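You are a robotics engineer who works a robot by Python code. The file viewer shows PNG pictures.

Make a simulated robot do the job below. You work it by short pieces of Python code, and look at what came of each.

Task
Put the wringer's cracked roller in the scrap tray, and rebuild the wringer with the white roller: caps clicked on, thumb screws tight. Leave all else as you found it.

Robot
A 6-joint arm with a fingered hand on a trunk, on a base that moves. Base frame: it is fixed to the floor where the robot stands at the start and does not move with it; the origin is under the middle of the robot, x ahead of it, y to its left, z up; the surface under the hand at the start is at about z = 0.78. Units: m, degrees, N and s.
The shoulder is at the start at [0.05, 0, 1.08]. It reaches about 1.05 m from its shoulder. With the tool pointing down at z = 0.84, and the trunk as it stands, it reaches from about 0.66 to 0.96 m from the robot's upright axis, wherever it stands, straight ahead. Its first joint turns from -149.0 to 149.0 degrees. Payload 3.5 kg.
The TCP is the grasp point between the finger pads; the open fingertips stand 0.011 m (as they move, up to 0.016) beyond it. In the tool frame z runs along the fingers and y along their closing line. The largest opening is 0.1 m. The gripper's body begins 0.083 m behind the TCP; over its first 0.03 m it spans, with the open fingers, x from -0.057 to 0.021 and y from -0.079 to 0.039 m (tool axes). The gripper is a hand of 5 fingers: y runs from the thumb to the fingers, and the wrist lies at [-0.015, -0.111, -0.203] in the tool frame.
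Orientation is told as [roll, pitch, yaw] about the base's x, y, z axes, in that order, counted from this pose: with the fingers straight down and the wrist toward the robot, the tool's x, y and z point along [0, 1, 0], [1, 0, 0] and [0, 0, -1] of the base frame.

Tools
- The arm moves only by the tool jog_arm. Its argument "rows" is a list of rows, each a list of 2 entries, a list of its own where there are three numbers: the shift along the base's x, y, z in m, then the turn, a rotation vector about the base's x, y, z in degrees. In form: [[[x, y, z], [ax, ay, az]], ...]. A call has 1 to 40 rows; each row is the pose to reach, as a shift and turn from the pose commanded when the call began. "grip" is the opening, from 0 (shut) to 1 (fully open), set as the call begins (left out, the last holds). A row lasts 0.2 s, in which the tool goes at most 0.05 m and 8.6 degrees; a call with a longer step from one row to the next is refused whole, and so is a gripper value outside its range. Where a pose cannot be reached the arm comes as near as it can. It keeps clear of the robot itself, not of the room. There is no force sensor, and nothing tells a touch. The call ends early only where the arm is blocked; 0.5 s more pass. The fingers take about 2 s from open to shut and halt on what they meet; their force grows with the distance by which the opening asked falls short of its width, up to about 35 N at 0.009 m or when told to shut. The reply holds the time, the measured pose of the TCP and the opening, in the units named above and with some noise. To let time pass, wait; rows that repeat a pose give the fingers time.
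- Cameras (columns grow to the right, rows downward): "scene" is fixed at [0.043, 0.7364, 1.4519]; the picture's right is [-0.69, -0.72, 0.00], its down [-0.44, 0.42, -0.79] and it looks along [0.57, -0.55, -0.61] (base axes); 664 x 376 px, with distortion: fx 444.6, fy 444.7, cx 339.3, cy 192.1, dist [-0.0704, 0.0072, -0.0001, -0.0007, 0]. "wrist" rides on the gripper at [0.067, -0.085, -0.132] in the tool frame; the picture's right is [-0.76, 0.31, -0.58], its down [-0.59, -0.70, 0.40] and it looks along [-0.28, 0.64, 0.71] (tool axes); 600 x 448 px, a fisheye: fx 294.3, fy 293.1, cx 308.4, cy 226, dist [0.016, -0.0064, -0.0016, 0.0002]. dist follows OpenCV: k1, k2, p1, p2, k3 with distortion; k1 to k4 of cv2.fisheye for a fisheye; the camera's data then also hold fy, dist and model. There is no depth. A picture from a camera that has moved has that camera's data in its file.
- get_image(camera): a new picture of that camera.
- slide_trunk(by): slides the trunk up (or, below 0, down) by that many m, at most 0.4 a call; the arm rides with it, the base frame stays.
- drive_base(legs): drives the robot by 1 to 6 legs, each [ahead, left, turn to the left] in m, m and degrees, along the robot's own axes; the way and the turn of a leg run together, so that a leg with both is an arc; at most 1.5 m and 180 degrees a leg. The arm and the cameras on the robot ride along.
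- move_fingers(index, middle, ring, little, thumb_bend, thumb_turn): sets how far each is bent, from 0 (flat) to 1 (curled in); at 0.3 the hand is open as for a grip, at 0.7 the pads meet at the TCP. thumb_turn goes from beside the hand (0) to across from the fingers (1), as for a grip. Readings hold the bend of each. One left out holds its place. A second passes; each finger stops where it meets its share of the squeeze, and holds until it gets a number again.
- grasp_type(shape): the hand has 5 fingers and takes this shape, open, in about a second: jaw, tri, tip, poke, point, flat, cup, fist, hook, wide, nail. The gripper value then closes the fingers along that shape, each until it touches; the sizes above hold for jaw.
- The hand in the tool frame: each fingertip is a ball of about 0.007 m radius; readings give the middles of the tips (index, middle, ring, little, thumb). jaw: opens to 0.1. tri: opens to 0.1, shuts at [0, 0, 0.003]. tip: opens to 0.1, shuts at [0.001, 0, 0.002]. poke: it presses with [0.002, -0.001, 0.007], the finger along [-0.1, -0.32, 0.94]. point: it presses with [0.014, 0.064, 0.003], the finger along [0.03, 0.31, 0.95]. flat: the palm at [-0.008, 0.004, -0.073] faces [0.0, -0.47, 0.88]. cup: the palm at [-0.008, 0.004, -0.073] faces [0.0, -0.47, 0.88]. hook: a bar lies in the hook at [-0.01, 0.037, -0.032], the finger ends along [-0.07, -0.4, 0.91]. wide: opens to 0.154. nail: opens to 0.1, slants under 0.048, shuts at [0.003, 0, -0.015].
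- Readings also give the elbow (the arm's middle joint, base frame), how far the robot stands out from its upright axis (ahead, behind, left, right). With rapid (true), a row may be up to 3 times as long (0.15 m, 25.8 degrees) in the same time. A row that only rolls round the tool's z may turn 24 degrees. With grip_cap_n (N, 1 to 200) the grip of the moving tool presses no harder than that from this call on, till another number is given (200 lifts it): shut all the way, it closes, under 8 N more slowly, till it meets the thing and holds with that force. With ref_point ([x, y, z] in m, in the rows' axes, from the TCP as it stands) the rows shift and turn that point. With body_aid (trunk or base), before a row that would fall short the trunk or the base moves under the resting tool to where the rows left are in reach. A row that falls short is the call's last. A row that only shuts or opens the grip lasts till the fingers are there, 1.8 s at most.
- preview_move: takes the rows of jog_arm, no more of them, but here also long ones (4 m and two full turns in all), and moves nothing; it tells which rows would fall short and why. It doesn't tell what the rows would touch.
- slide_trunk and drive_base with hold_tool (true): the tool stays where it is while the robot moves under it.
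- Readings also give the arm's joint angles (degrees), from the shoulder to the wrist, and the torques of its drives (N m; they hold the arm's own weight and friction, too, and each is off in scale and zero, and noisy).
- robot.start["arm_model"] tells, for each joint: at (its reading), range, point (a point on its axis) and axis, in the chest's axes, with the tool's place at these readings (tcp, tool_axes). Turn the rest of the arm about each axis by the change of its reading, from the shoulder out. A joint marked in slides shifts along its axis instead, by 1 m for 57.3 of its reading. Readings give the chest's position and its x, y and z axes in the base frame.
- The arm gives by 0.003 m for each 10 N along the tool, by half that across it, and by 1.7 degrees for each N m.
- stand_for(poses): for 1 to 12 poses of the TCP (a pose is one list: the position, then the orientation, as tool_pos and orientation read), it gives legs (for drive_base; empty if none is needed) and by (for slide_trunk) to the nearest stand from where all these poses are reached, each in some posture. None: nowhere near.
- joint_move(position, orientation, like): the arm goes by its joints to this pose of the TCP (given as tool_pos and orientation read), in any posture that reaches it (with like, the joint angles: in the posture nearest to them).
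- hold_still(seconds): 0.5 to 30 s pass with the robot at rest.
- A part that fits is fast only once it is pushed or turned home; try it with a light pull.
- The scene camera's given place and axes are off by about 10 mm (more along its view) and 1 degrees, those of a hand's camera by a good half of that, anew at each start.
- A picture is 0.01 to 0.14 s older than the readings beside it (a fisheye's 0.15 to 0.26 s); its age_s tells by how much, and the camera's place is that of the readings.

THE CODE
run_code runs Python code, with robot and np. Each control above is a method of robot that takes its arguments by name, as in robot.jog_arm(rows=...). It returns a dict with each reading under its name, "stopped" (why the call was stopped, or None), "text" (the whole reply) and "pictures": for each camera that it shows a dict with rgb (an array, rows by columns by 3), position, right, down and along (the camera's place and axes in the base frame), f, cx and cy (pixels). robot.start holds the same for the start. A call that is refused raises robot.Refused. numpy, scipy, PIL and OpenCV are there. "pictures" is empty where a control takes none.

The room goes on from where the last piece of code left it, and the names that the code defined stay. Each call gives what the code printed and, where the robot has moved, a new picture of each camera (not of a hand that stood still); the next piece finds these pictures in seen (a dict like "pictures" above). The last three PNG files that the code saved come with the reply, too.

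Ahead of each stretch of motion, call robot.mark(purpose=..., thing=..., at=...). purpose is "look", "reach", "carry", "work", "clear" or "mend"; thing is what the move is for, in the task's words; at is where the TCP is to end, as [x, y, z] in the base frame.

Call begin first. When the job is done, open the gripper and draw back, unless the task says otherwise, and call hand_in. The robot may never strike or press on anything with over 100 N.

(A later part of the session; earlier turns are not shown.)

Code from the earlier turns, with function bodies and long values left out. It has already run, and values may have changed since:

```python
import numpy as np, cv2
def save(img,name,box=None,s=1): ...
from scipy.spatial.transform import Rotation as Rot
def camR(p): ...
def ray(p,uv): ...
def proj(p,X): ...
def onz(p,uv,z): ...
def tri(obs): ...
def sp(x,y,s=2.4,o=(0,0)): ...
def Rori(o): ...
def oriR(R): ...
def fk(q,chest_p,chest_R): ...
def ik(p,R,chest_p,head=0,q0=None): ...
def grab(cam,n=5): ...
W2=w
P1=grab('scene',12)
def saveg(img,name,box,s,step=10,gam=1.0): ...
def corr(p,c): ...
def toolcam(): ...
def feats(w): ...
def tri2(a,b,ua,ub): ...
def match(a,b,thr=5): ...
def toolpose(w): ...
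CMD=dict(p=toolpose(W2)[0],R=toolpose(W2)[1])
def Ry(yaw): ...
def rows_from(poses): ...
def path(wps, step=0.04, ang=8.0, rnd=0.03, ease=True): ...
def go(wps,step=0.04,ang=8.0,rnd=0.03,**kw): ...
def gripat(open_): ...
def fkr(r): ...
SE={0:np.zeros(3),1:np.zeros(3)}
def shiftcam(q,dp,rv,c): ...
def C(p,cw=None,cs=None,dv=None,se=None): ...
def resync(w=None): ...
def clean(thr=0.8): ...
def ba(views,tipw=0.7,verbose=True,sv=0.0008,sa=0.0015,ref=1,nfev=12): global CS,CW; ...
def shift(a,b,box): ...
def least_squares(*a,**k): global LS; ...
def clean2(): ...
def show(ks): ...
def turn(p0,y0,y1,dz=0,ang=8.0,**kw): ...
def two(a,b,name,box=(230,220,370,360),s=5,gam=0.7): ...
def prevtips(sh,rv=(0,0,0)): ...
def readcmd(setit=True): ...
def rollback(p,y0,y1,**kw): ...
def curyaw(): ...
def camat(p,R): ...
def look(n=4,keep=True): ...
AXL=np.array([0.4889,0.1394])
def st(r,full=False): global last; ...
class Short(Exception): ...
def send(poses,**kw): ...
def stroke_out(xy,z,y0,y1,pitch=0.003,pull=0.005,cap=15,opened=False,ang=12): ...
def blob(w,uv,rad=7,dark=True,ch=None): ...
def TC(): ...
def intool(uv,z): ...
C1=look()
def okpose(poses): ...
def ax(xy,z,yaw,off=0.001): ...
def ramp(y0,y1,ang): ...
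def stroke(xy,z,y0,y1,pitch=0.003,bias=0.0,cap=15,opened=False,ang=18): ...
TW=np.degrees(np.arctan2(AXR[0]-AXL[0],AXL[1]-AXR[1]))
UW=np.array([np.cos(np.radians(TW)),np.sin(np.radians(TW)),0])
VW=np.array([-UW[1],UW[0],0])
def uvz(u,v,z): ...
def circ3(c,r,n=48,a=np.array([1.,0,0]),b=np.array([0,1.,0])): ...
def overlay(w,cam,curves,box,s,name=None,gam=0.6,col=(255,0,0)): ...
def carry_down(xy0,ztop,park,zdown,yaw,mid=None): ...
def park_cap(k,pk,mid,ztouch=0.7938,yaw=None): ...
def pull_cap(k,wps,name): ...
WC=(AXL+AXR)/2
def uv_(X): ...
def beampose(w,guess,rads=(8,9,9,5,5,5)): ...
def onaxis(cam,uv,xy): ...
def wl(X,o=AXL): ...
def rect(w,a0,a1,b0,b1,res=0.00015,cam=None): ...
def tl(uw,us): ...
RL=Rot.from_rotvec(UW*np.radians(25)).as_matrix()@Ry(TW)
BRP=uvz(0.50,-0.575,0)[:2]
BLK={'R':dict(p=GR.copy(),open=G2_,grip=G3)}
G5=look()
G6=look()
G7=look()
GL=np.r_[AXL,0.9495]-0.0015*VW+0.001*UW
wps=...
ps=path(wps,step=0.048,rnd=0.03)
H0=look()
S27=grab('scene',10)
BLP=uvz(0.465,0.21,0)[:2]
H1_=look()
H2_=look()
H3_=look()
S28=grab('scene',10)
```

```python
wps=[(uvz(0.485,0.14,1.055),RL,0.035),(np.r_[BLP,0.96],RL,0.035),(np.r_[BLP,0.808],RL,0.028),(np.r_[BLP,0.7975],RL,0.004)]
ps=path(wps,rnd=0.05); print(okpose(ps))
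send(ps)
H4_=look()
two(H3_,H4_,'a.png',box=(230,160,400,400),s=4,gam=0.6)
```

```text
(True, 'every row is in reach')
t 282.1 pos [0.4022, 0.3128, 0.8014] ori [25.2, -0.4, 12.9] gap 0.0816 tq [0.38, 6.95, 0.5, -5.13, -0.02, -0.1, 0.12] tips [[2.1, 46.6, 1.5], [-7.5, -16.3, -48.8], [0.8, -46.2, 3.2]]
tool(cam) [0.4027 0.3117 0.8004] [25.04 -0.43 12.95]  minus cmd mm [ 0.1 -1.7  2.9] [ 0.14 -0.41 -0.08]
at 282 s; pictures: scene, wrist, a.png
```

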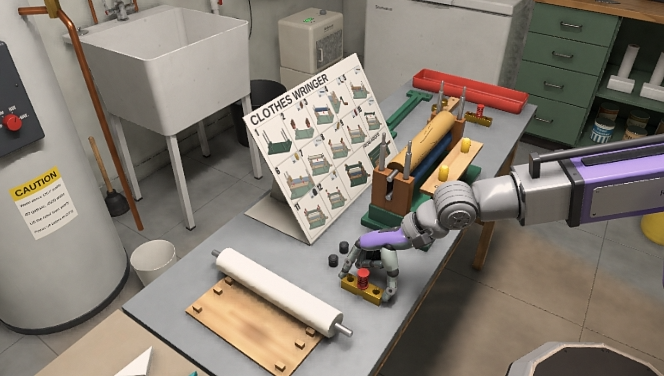

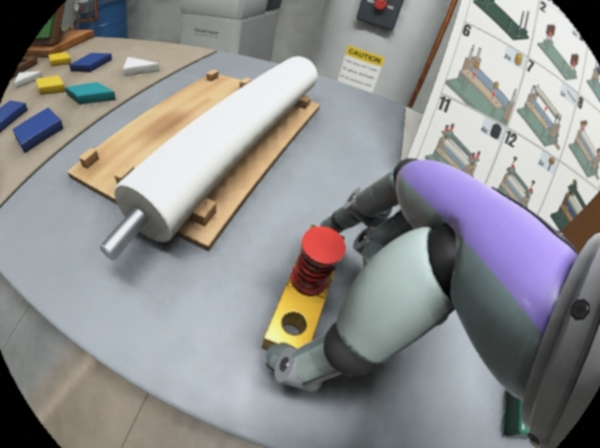

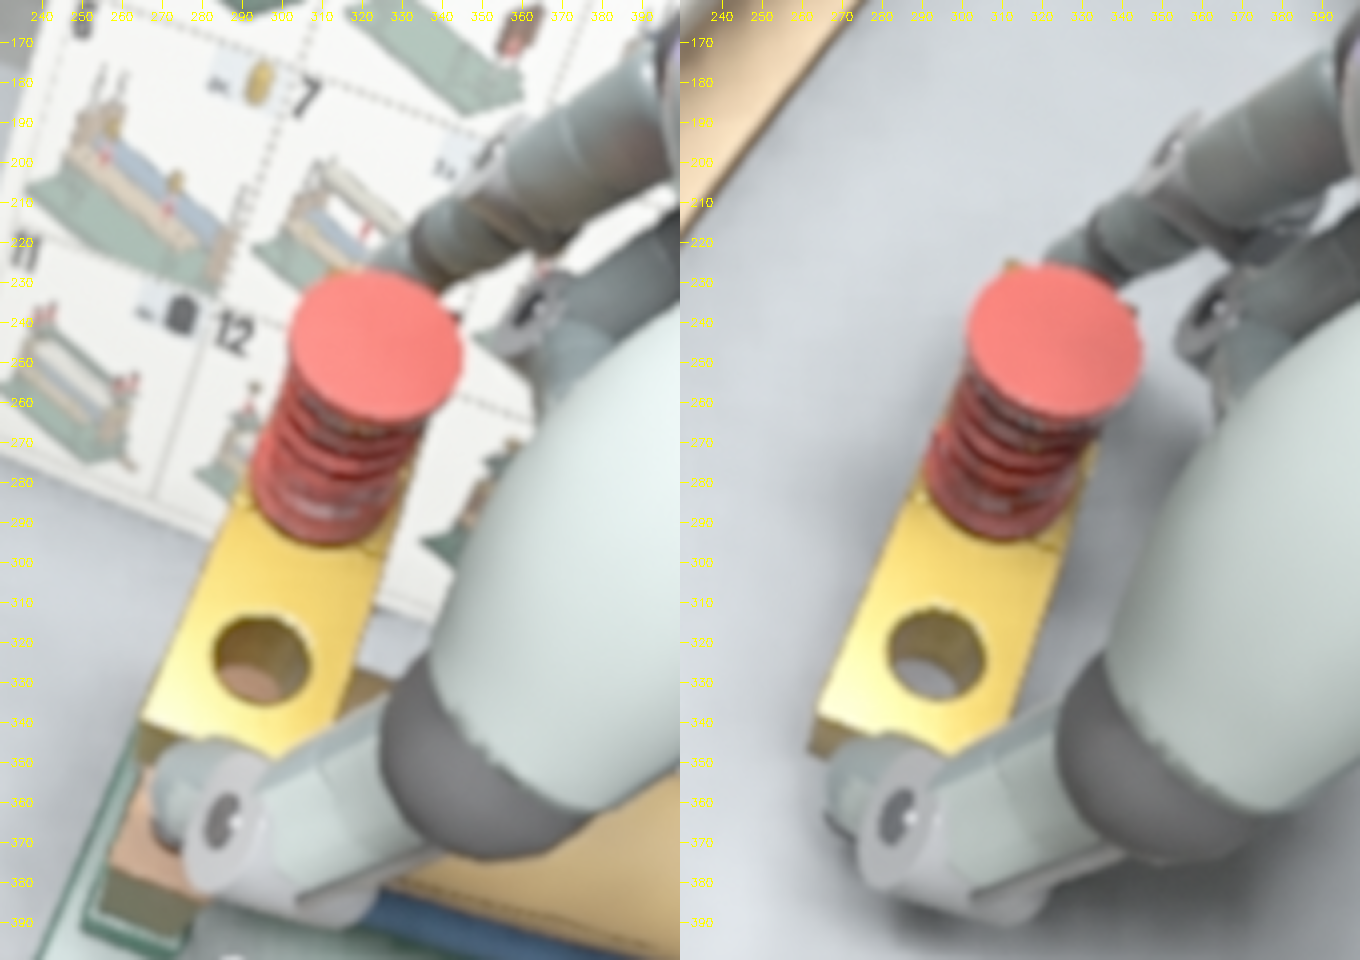

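```python
robot.mark(purpose='clear',thing='left bearing block',at=[BLP[0],BLP[1],0.87])
send([(CMD['p'],CMD['R'])],grip=1.0)
H5_=look(); BLK['L']['rel']=H5_; BLK['L']['park']=CMD['p'].copy()
RC=np.r_[WC,0.9315]
robot.mark(purpose='reach',thing='cracked roller',at=list(RC))
wps=[(np.r_[BLP,0.875],RL,0.025),(uvz(0.50,0.17,1.04),RL),(uvz(0.535,0.06,1.08),TW),(uvz(0.52,-0.08,1.07),TW),(np.r_[WC,1.03],TW)]
ps=path(wps,step=0.048,rnd=0.03); print(okpose(ps))
send(ps)
r=robot.grasp_type(shape='tri'); st(r)
I0=look(); S29=grab('scene',10)
go([(RC,TW)],step=0.025,grip=0.8)
I1=look(); S30=grab('scene',10)
saveg(I0['rgbf'],'a.png',(0,0,600,448),2.2,step=0,gam=0.8)
saveg(I1['rgbf'],'b.png',(0,0,600,448),2.2,step=0,gam=0.8)
saveg(S30['rgbf'],'c.png',(360,70,490,200),7,gam=0.7)
```

```text
t 283.9 pos [0.4021, 0.3133, 0.7984] ori [25.1, 0.0, 12.9] gap 0.0998 tq [0.48, 10.99, 1.21, -8.65, 0.21, 0.78, 0.19] tips [[1.1, 55.1, -0.8], [-9.5, -11.9, -33.0], [1.0, -57.1, 2.9]]
tool(cam) [0.4025 0.3132 0.7979] [25.    0.04 12.98]  minus cmd mm [-0.1 -0.3  0.4] [-0.01  0.04 -0.05]
(True, 'every row is in reach')
t 287.5 pos [0.5229, -0.006, 1.0312] ori [0.4, -0.1, 13.2] gap 0.0998 tq [0.02, 10.82, 1.29, 9.32, 0.09, 0.44, 0.12] tips [[1.1, 55.1, -0.8], [-8.8, -11.4, -32.0], [1.0, -57.1, 2.9]]
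t 288.4 pos [0.5246, -0.0061, 1.0317] ori [0.3, -0.1, 12.9] gap 0.0996 tq [0.53, 10.55, 1.3, 9.23, 0.2, 0.67, 0.19] tips [[8.2, 56.0, 0.4], [-9.3, 54.4, 4.3], [1.0, -57.1, 2.9]]
tool(cam) [ 0.5247 -0.0056  1.0316] [ 0.18 -0.14 13.04]  minus cmd mm [1.9 1.5 1.6] [ 0.2  -0.1   0.01]
t 289.8 pos [0.5227, -0.0066, 0.9316] ori [0.4, -0.1, 12.9] gap 0.0809 tq [0.69, 10.08, 0.97, 1.71, 0.23, 0.75, 0.08] tips [[9.2, 45.7, 2.0], [-8.9, 47.1, 4.2], [-0.8, -47.2, 3.1]]
tool(cam) [ 0.5232 -0.0055  0.9304] [ 0.16 -0.14 13.08]  minus cmd mm [ 0.4  1.5 -1.1] [ 0.19 -0.1   0.05]
at 290 s; pictures: scene, wrist, a.png, b.png, c.png
```

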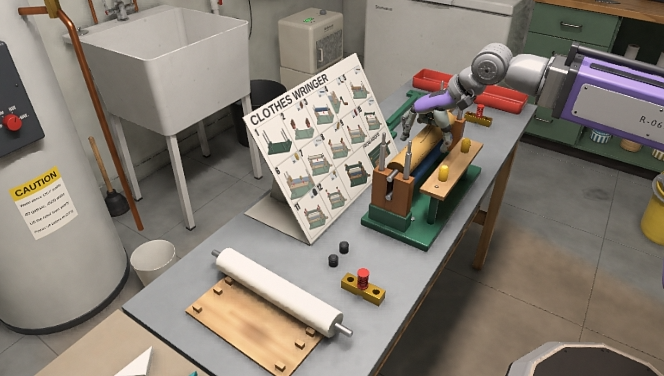

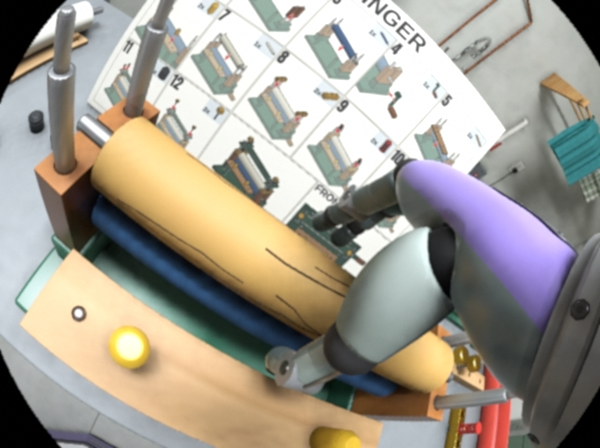

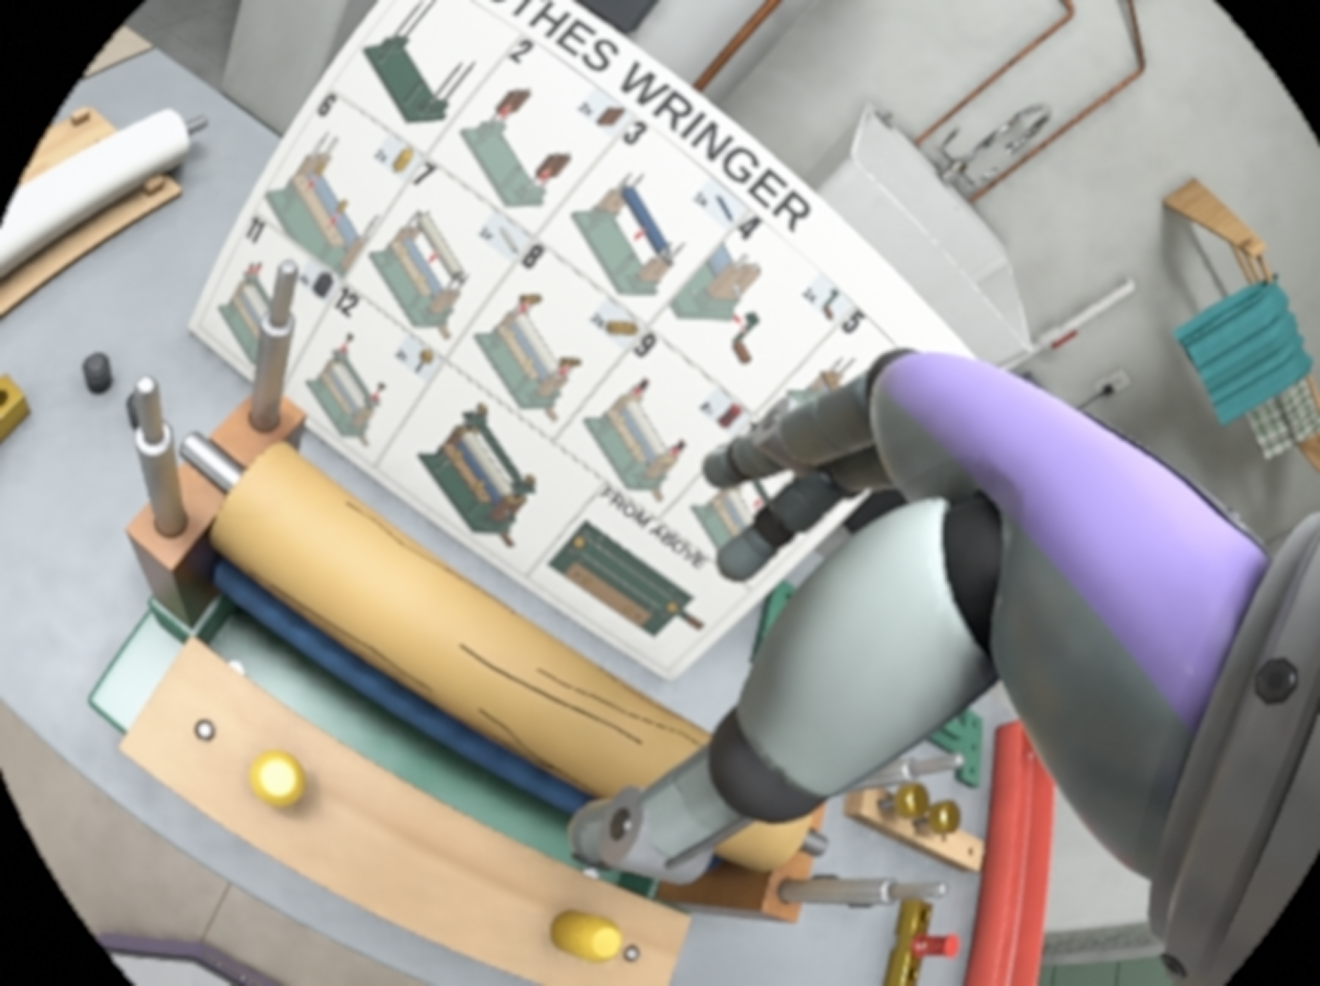

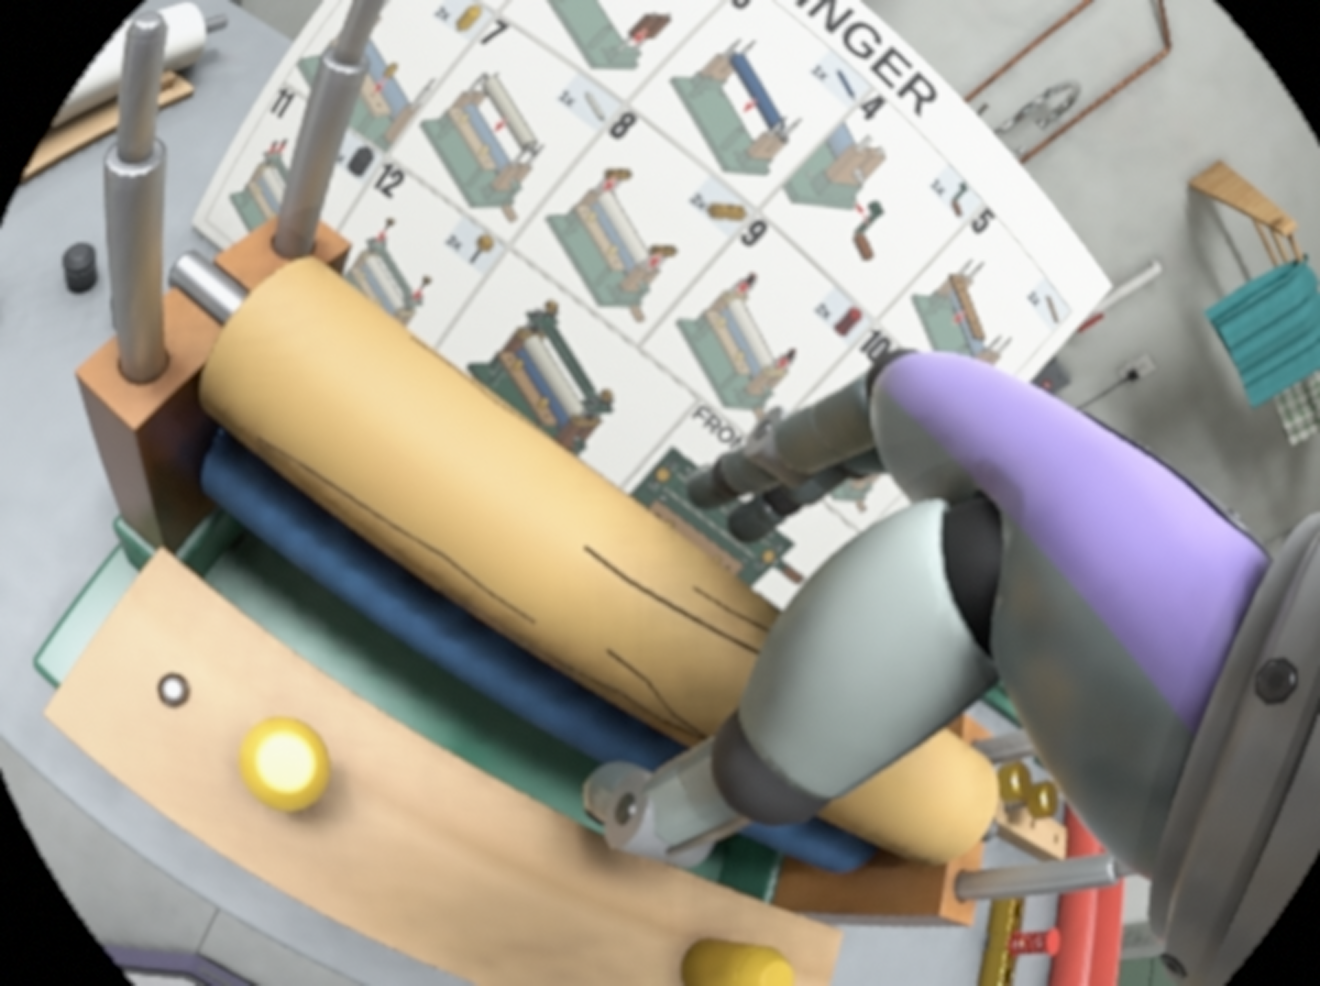

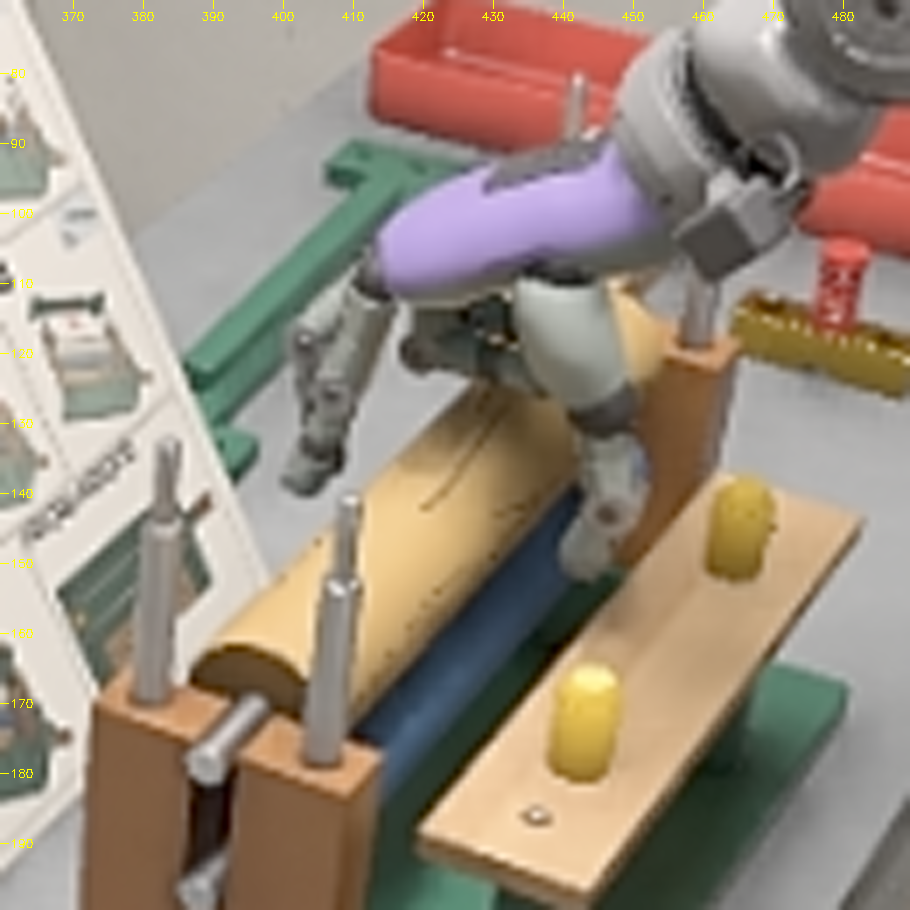

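```python
TRAY=uvz(0.59,-0.745,0.815)
robot.mark(purpose='carry',thing='cracked roller',at=list(TRAY))
send([(CMD['p'],CMD['R'])],grip=0.0,grip_cap_n=26)
I2=look()
r=send([(RC+[0,0,d],CMD['R']) for d in (0.003,0.009,0.017,0.026,0.034)])
I3=look(); S31=grab('scene',10)
saveg(I3['rgbf'],'b.png',(0,0,600,448),2.2,step=0,gam=0.8)
saveg(S31['rgbf'],'c.png',(360,70,490,200),7,gam=0.7)
```

```text
t 292.4 pos [0.5234, -0.0071, 0.9309] ori [0.4, -0.1, 12.9] gap 0.037 tq [0.78, 10.33, 1.38, -1.46, 0.17, -0.04, 0.03] tips [[8.9, 25.8, 3.9], [-8.9, 26.1, 3.8], [0.0, -29.1, 3.2]]
tool(cam) [ 0.5237 -0.0065  0.9302] [ 0.17 -0.08 13.11]  minus cmd mm [ 0.9  0.6 -1.3] [ 0.19 -0.04  0.08]
t 293.8 pos [0.5223, -0.0074, 0.9669] ori [0.3, -0.1, 12.9] gap 0.0348 tq [0.33, 13.25, 0.84, 6.26, 0.43, 1.55, 0.1] tips [[8.9, 25.8, 3.9], [-8.9, 26.1, 3.8], [1.0, -30.3, 3.0]]
tool(cam) [ 0.5239 -0.0072  0.9653] [ 0.15 -0.04 13.05]  minus cmd mm [ 1.1 -0.1 -0.2] [ 0.16 -0.    0.01]
at 294 s; pictures: scene, wrist, b.png, c.png
```

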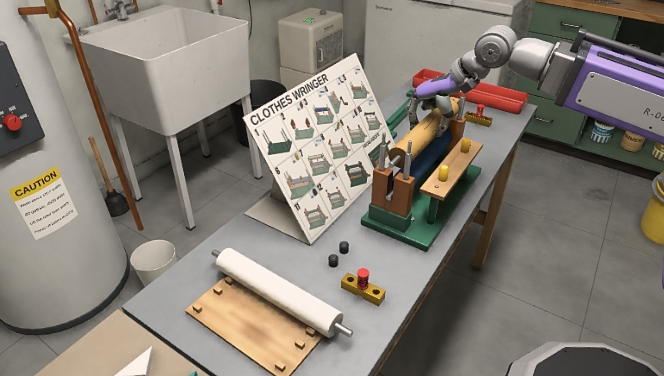

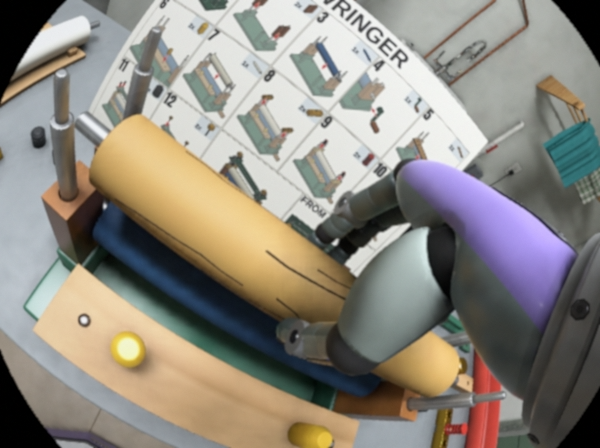

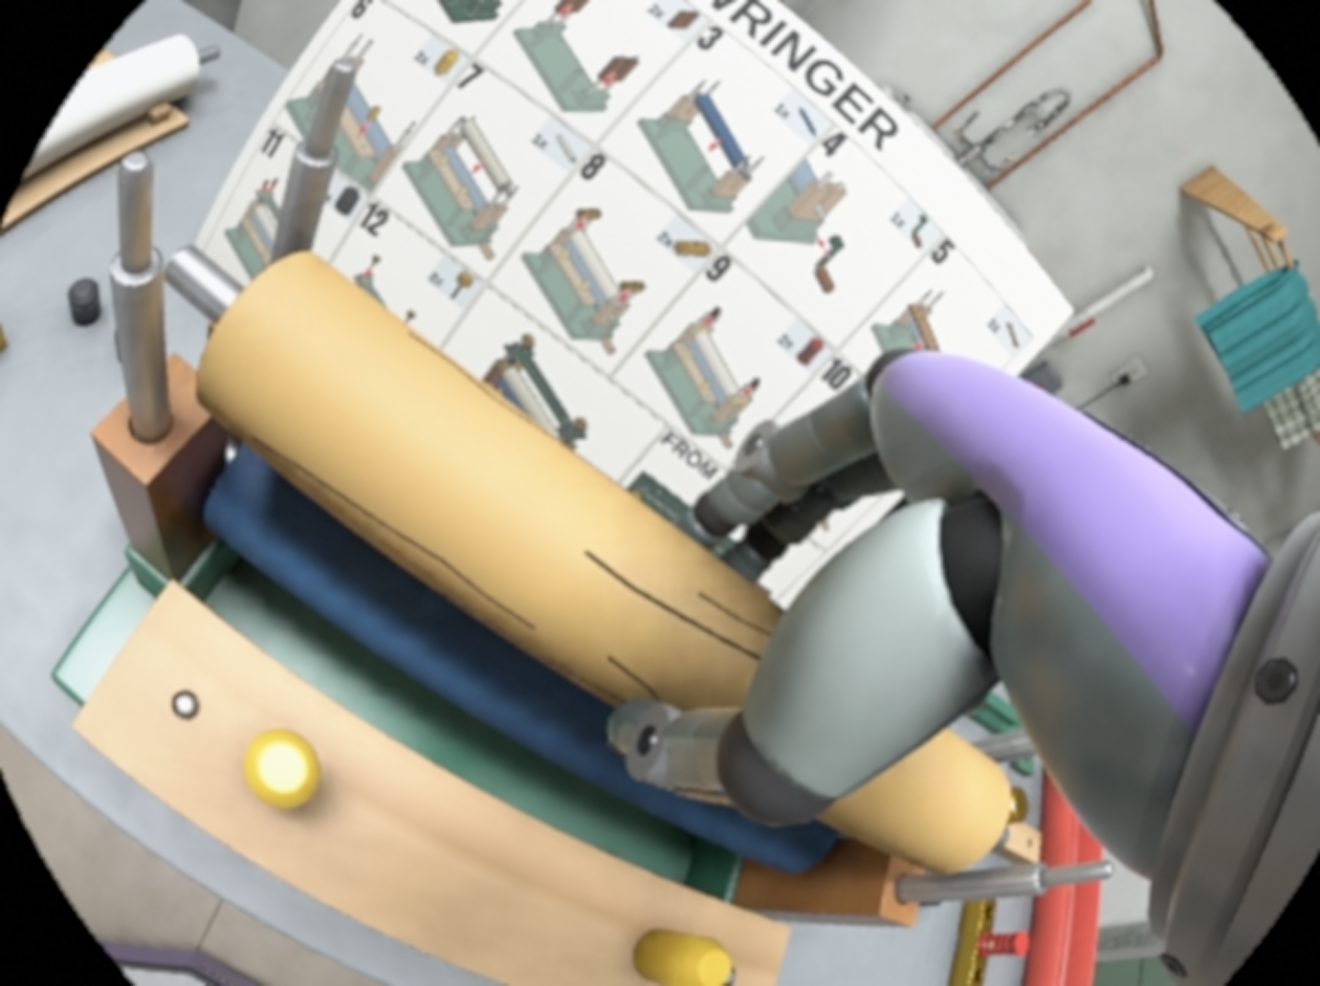

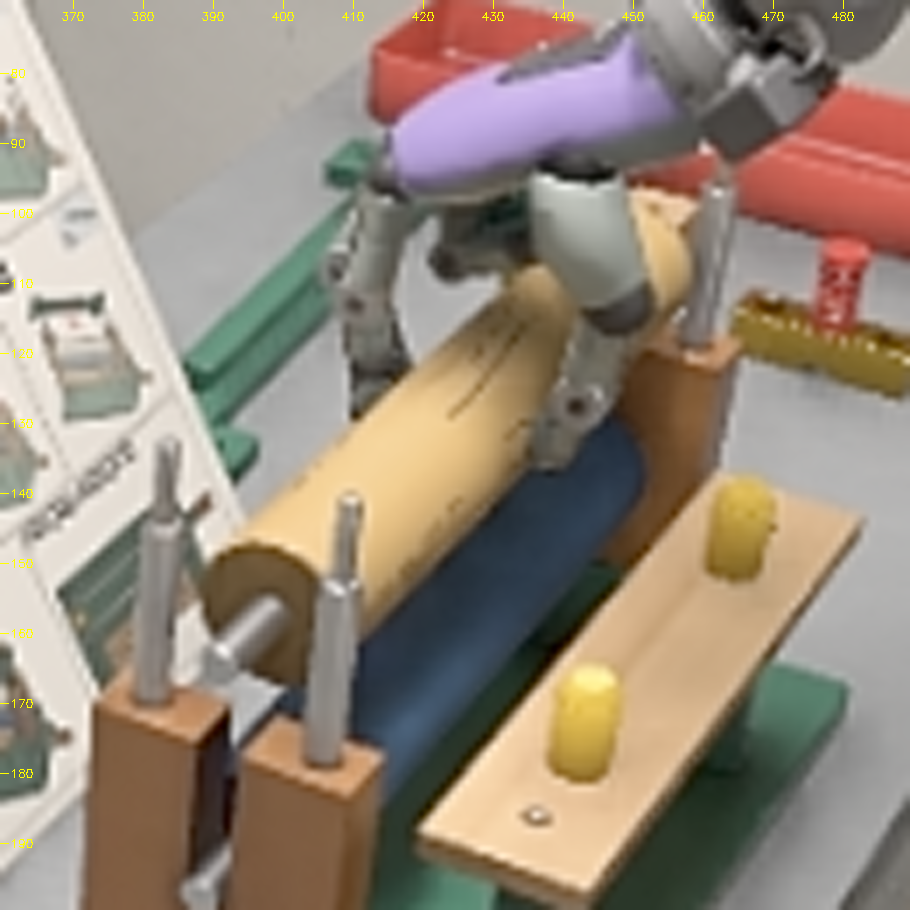

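```python
saveg(C1['rgbf'],'a.png',(50,35,260,135),7,gam=0.9)
cm=C(C1); SC=C(P1)
for n,a,b in (('back-left rim',(65.5,70),(412.6,76.5)),('back-right rim',(80,46),(423.7,68.2)),('front-right rim',(248,87),(528.5,94)),('front-left rim',(247,114),(520.5,105))):
    X,e=tri([(cm,a),(SC,b)]); print(n,uv_(X),np.ravel(e))
```

```text
back-left rim [ 0.7807 -0.7025  0.8208] [-1.7  0.4  0.9 -0.1]
back-right rim [ 0.7759 -0.7791  0.8269] [ 0.2 -0.1 -0.1  0. ]
front-right rim [ 0.3949 -0.783   0.8244] [-0.8  0.8  0.5 -0.6]
front-left rim [ 0.3989 -0.6959  0.8188] [-0.9  0.8  0.6 -0.6]
at 294 s; pictures: a.png
```

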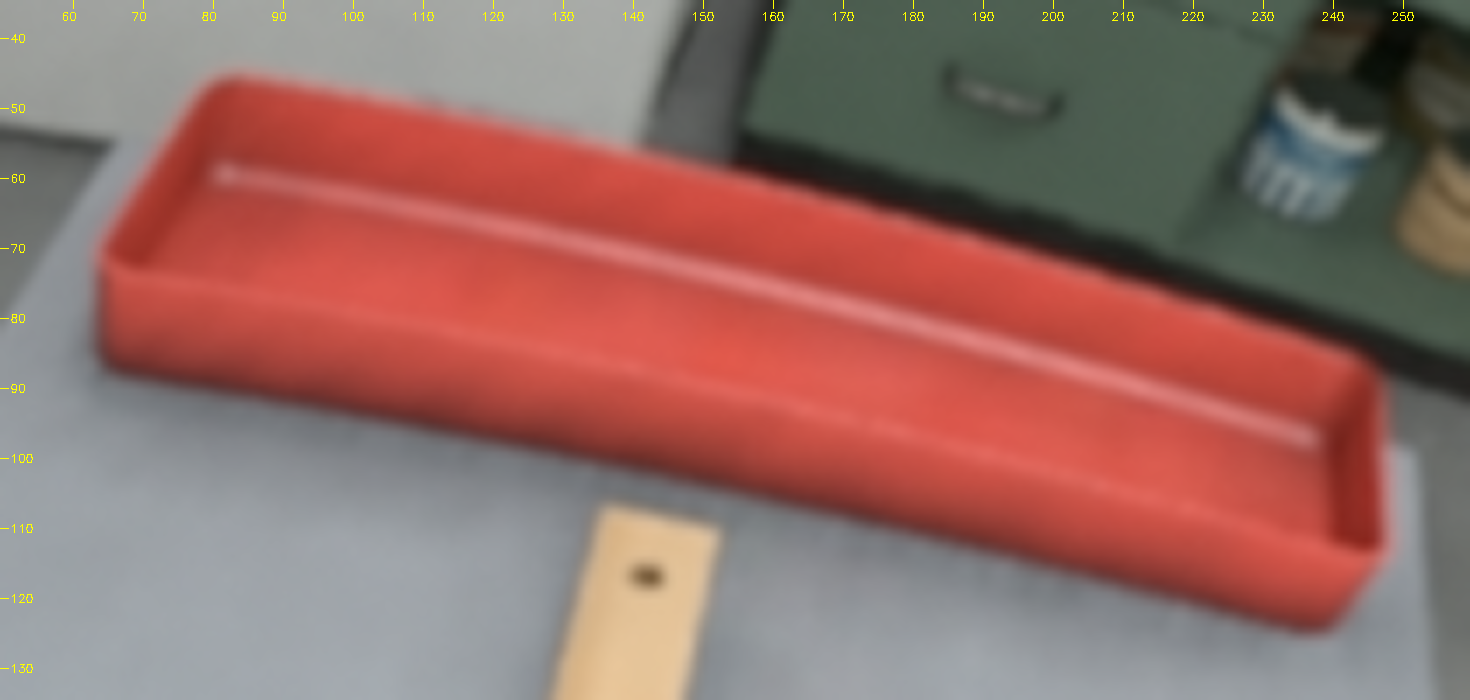

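```python
go([(RC+[0,0,0.145],TW)],step=0.025)
print(last['robot x, y, heading'],last['chest position'])
I4=look()
r=robot.drive_base(legs=[[0,-0.08,0]]); st(r); print(r['robot x, y, heading'],r['chest position'])
CUR=2; SE[2]=np.zeros(3)
I5=look(); pr,_=readcmd(False)
CMD['p']=(2*pr+I5['tp']+np.array(r['tool_pos']))/4; CMD['R']=Rot.from_matrix([I5['tR'],Rori(r['orientation'])]).mean().as_matrix(); print(CMD['p'],oriR(CMD['R']))
YT=TW-90
TR_=uvz(0.588,-0.744,0)[:2]
wps=[(uvz(0.54,-0.45,1.07),-15),(uvz(0.58,-0.68,1.0),YT),(np.r_[TR_,0.93],YT),(np.r_[TR_,0.875],YT,0.025)]
ps=path(wps,step=0.042,rnd=0.05); ok=okpose(ps); print(ok)
if ok[0]:
    send(ps); I6=look()
    saveg(I6['rgbf'],'b.png',(0,0,600,448),2.2,step=0,gam=0.8)
    saveg(grab('scene')['rgbf'],'c.png',(390,20,550,140),7,gam=0.8)
```

```text
t 295.4 pos [0.5212, -0.0093, 1.0781] ori [0.3, -0.1, 12.9] gap 0.0348 tq [-0.05, 13.76, 1.04, 15.84, 0.3, 1.62, 0.22] tips [[8.9, 25.8, 3.9], [-6.8, 25.3, 4.6], [0.3, -29.9, 3.4]]
[-0.1094, -0.1818, 13.4] [-0.1079, -0.1823, 1.1013]
tool(cam) [ 0.522  -0.0081  1.0773] [ 0.16 -0.08 13.06]  minus cmd mm [-0.8 -1.1  0.8] [ 0.17 -0.04  0.02]
t 296.9 pos [0.5401, -0.0863, 1.0765] ori [0.2, 0.0, 12.9] gap 0.0348 tq [0.07, 13.06, 0.57, 15.38, 0.36, 1.53, 0.17] tips [[8.7, 24.7, 3.9], [-7.5, 26.1, 3.5], [0.3, -29.9, 3.4]]
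[-0.0927, -0.2603, 13.2] [-0.0894, -0.2605, 1.1033]
tool(cam) [ 0.5404 -0.0866  1.0775] [-0.04  0.02 13.06]  minus cmd mm [ 17.6 -79.6   1. ] [-0.04  0.01  0.03]
cmd read [ 0.54   -0.0865  1.0773] [ 0.41  0.25 12.74] resid 0.97  vs mine mm [ 17.2 -79.5   0.8] [ 0.34  0.34 -0.29]
[ 0.5401 -0.0865  1.0772] [ 0.0816  0.0116 12.9794]
(True, 'every row is in reach')
t 301.9 pos [0.7457, -0.5849, 0.8745] ori [0.0, 0.2, -77.0] gap 0.0345 tq [-0.23, 21.01, 0.45, -2.0, -1.07, 0.62, 0.3] tips [[9.3, 26.4, 3.1], [-7.5, 26.1, 3.5], [1.1, -29.1, 3.0]]
tool(cam) [ 0.7464 -0.585   0.8749] [ -0.14   0.06 -76.96]  minus cmd mm [-0.  -0.1 -0.1] [0.03 0.15 0.01]
at 302 s; pictures: scene, wrist, b.png, c.png
```

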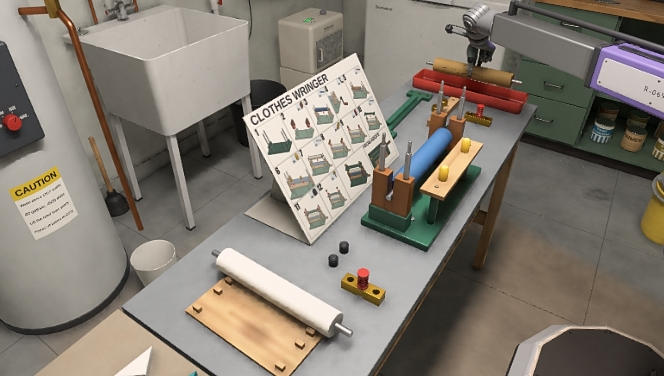

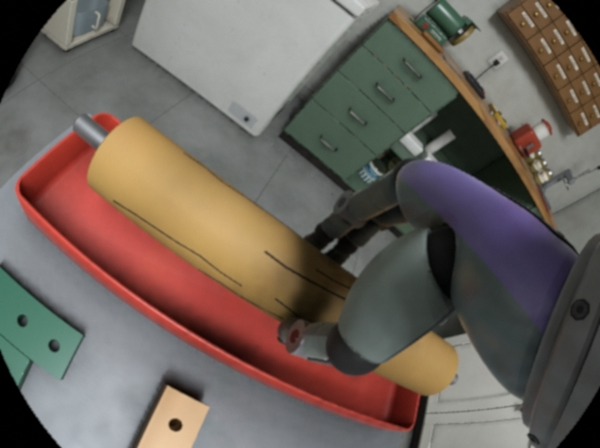

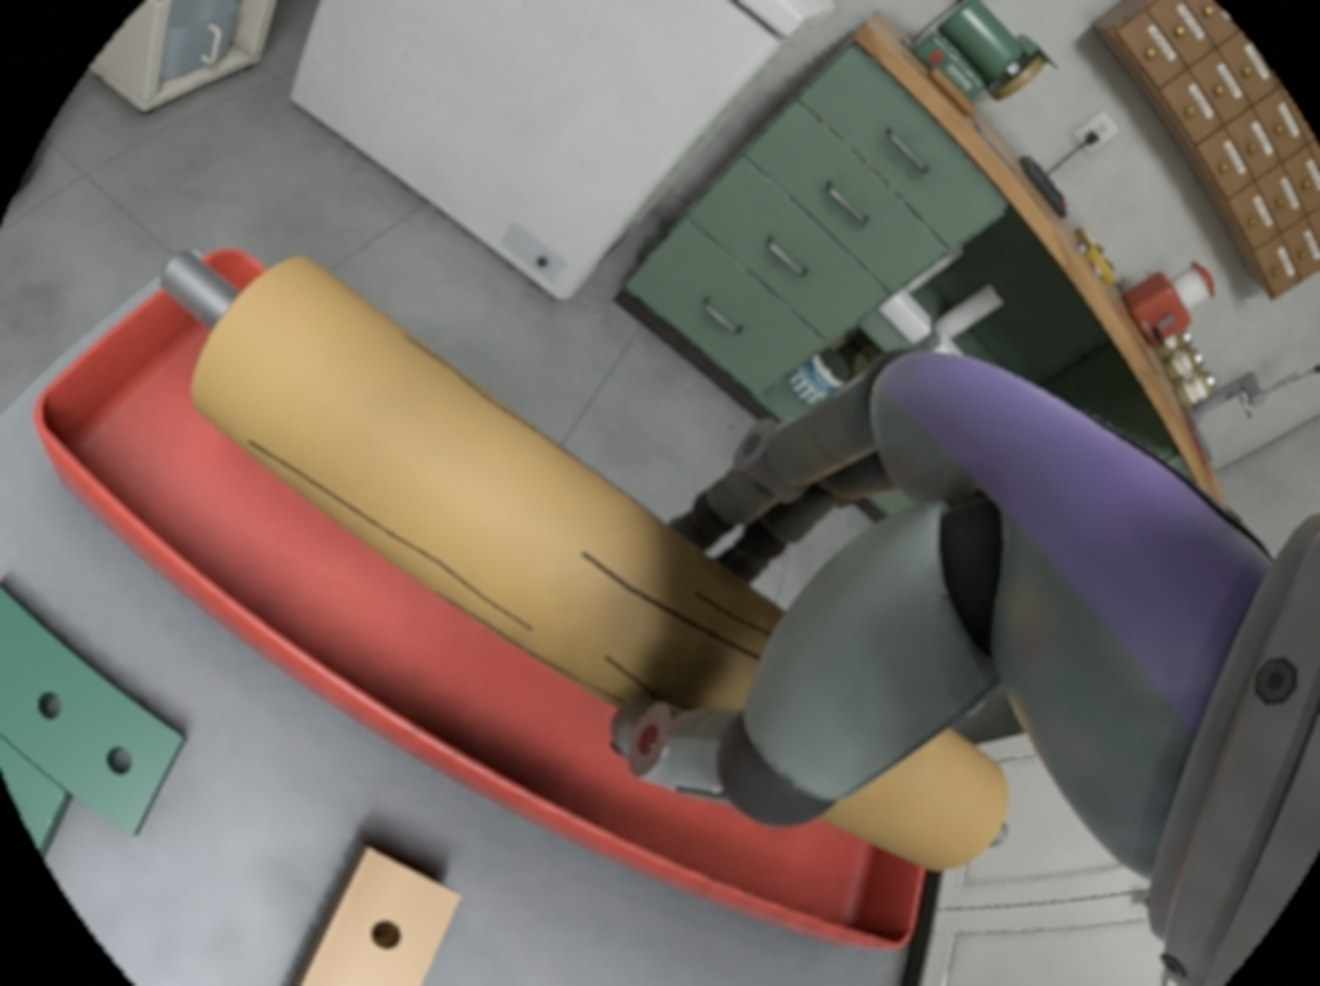

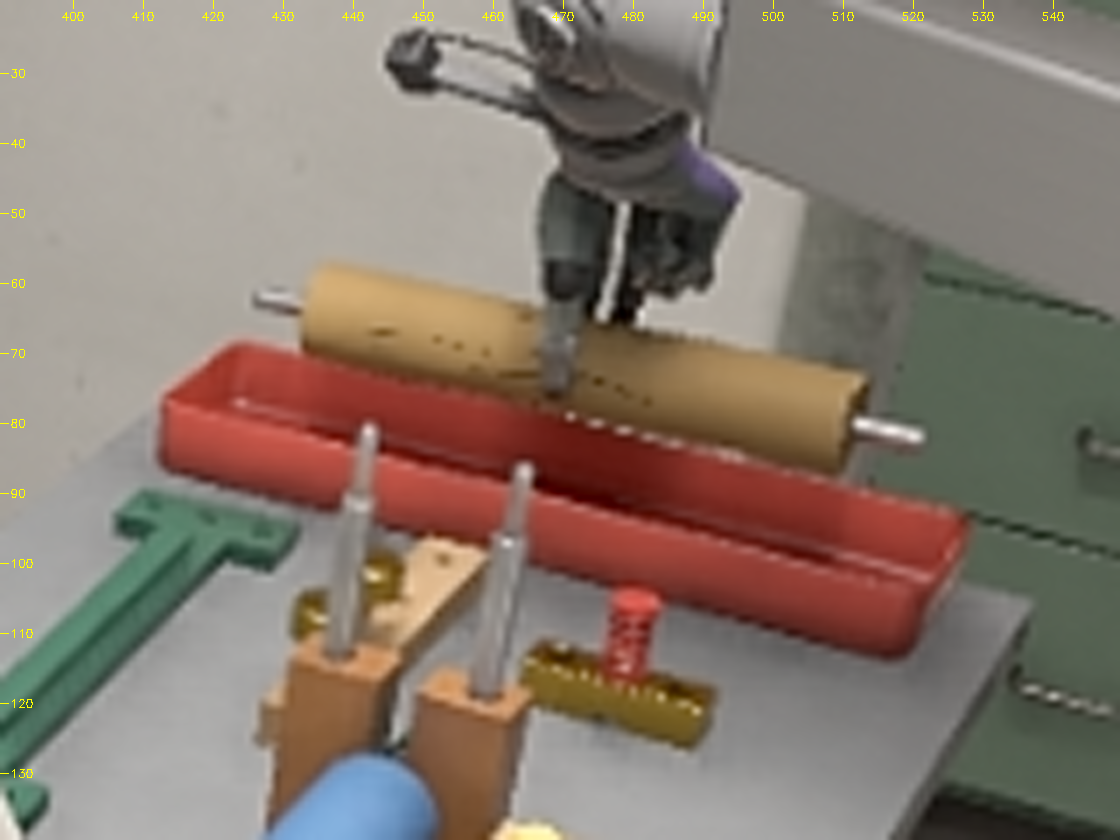

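```python
for zr in (0.820,0.826):
    zt=0.875-zr
    print(zr,[np.round(intool(sp(*q,s=2.2),zt)[:2]*1000,1).tolist() for q in ((40,410),(130,530),(400,728),(700,885),(905,940),(922,875),(228,252),(110,335))])
cm=camat(CMD['p'],CMD['R']); SC=C(P1)
for a,b in (((38,410),(412.6,76.5)),((228,250),(423.7,68.2)),((905,943),(520.5,105))):
    X,e=tri([(cm,sp(*a,s=2.2)),(SC,b)]); print(uv_(X),np.round(CMD['R'].T@(X-CMD['p'])*1000,1),np.ravel(e))
print('axle ends',intool(sp(180,272,s=2.2),0.0),intool(sp(1000,833,s=2.2),0.0))
```

```text
0.82 [[192.5, -44.0], [141.0, -50.9], [44.5, -49.8], [-68.4, -51.0], [-189.0, -44.3], [-192.6, -11.1], [192.7, 45.5], [195.6, -9.5]]
0.826 [[188.5, -45.4], [138.7, -52.0], [45.3, -51.0], [-64.0, -52.2], [-180.8, -45.6], [-184.3, -13.5], [188.7, 41.3], [191.5, -12.0]]
[ 0.7829 -0.7015  0.8198] [194.5 -44.4  55.2] [-1.  -1.1  0.2  0.2]
[ 0.7799 -0.7907  0.8221] [192.3  44.8  52.9] [-0.1 -0.2  0.   0. ]
[ 0.3992 -0.6958  0.8182] [-189.3  -46.3   56.8] [-1.8  0.5  0.4 -0.4]
axle ends [ 0.1601 -0.0071  0.    ] [-0.1661 -0.0033  0.    ]
at 302 s; pictures: none, as the robot has not moved
```

```python
p=CMD['p']+CMD['R']@np.array([0.003,0.004,0])
go([(np.r_[p[:2],0.825],YT,0.02),(np.r_[p[:2],0.811],YT,0.005)],rnd=0.001)
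I7=look()
robot.mark(purpose='clear',thing='cracked roller',at=[p[0],p[1],0.90])
send([(CMD['p'],CMD['R'])],grip=0.55)
I8=look()
saveg(I8['rgbf'],'b.png',(0,0,600,448),2,step=0,gam=0.8)
```

```text
t 303.5 pos [0.7503, -0.5881, 0.8127] ori [0.0, 0.2, -77.1] gap 0.0345 tq [0.25, 17.39, 0.76, -4.01, -0.63, 0.42, 0.2] tips [[9.3, 26.4, 3.1], [-7.5, 26.1, 3.5], [-0.4, -30.0, 3.0]]
tool(cam) [ 0.7494 -0.5878  0.8128] [ -0.02  -0.   -76.93]  minus cmd mm [-0.9  0.3  1.8] [-0.    0.01  0.03]
t 305.1 pos [0.7501, -0.5861, 0.8129] ori [0.0, 0.2, -77.1] gap 0.0549 tq [1.75, 15.25, 1.16, -3.05, -0.87, 0.25, 0.08] tips [[9.1, 35.3, 4.0], [-8.8, 31.8, 4.1], [0.3, -32.8, 3.5]]
tool(cam) [ 0.7489 -0.5874  0.8132] [ -0.07   0.05 -77.04]  minus cmd mm [-1.4  0.7  2.2] [ 0.04  0.08 -0.07]
at 305 s; pictures: scene, wrist, b.png
```

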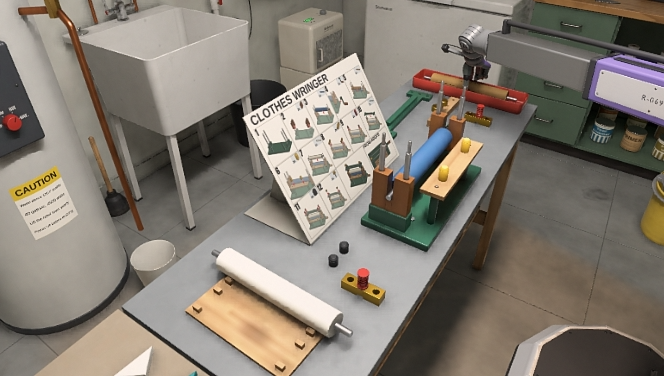

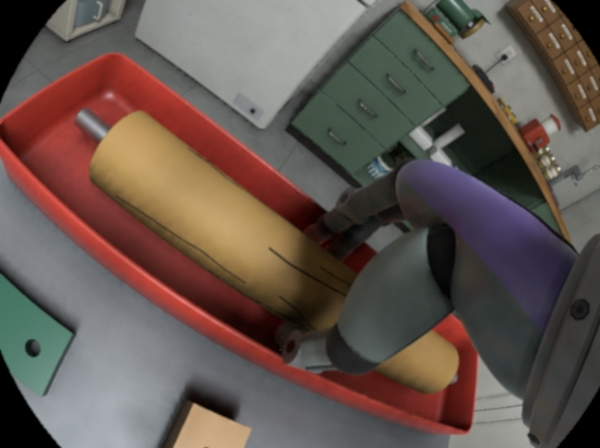

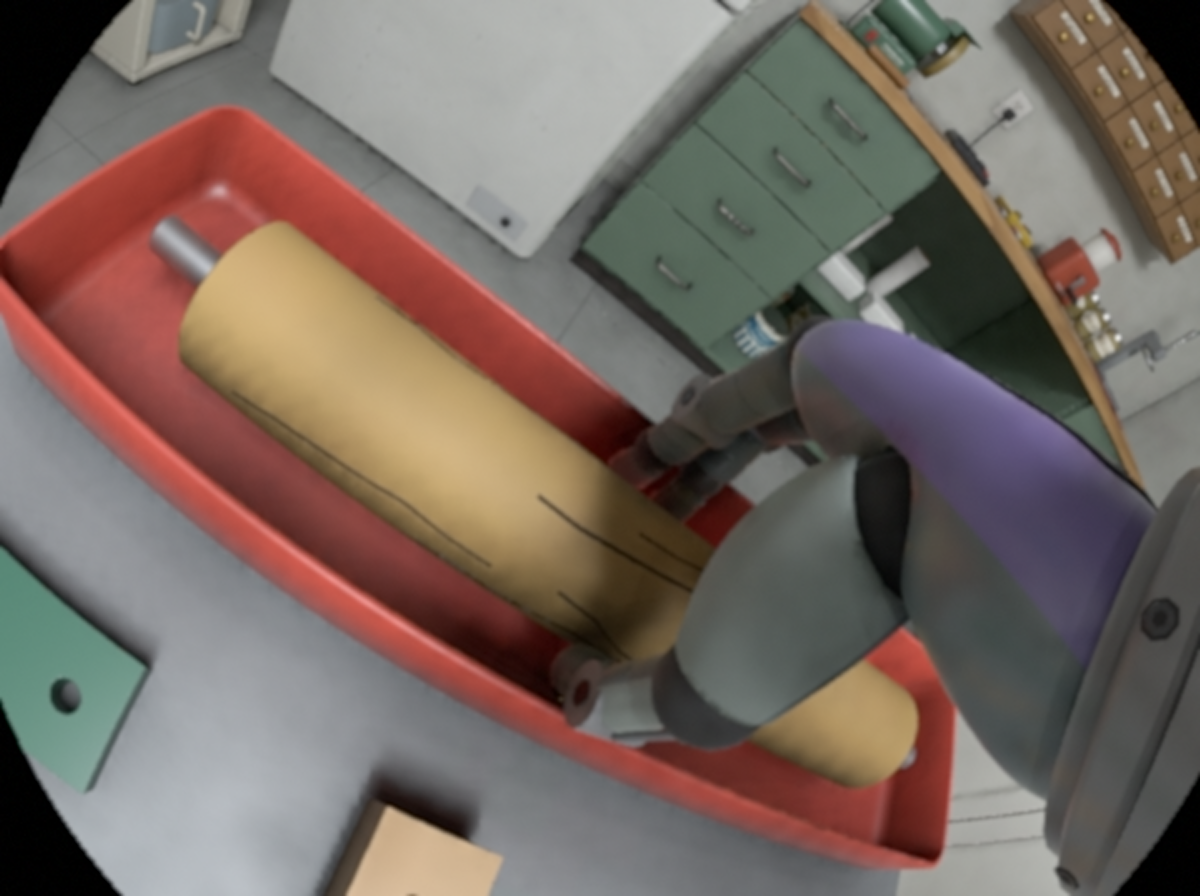

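```python
cm=camat(H5_['cp'],H5_['cR']); SC=C(P1)
saveg(H5_['rgbf'],'a.png',(80,40,340,280),5,gam=1.2)
Xn,e=tri([(camat(H3_['cp'],H3_['cR']),(64.5,316.5)),(SC,(351.2,333.6)),(camat(H0['cp'],H0['cR']),(33.5,289.5))]); print(uv_(Xn),np.ravel(e))
Xf,e=tri([(camat(H3_['cp'],H3_['cR']),(183.5,176)),(SC,(212.5,251.3)),(C(W2),(55,135.7))]); print(uv_(Xf),np.ravel(e))
print(np.linalg.norm(Xf-Xn),np.degrees(np.arctan2(*(Xf-Xn)[[1,0]])),uv_((Xf+Xn)/2))
```

```text
[0.4282 0.317  0.811 ] [ 0.3  1.4 -1.2 -0.4 -0.8 -0.1]
[0.7589 0.3033 0.8134] [-0.2 -1.   0.5  0.5  0.3  0.3]
0.330946337808356 11.22686572870374 [0.5936 0.3101 0.8122]
at 305 s; pictures: a.png
```

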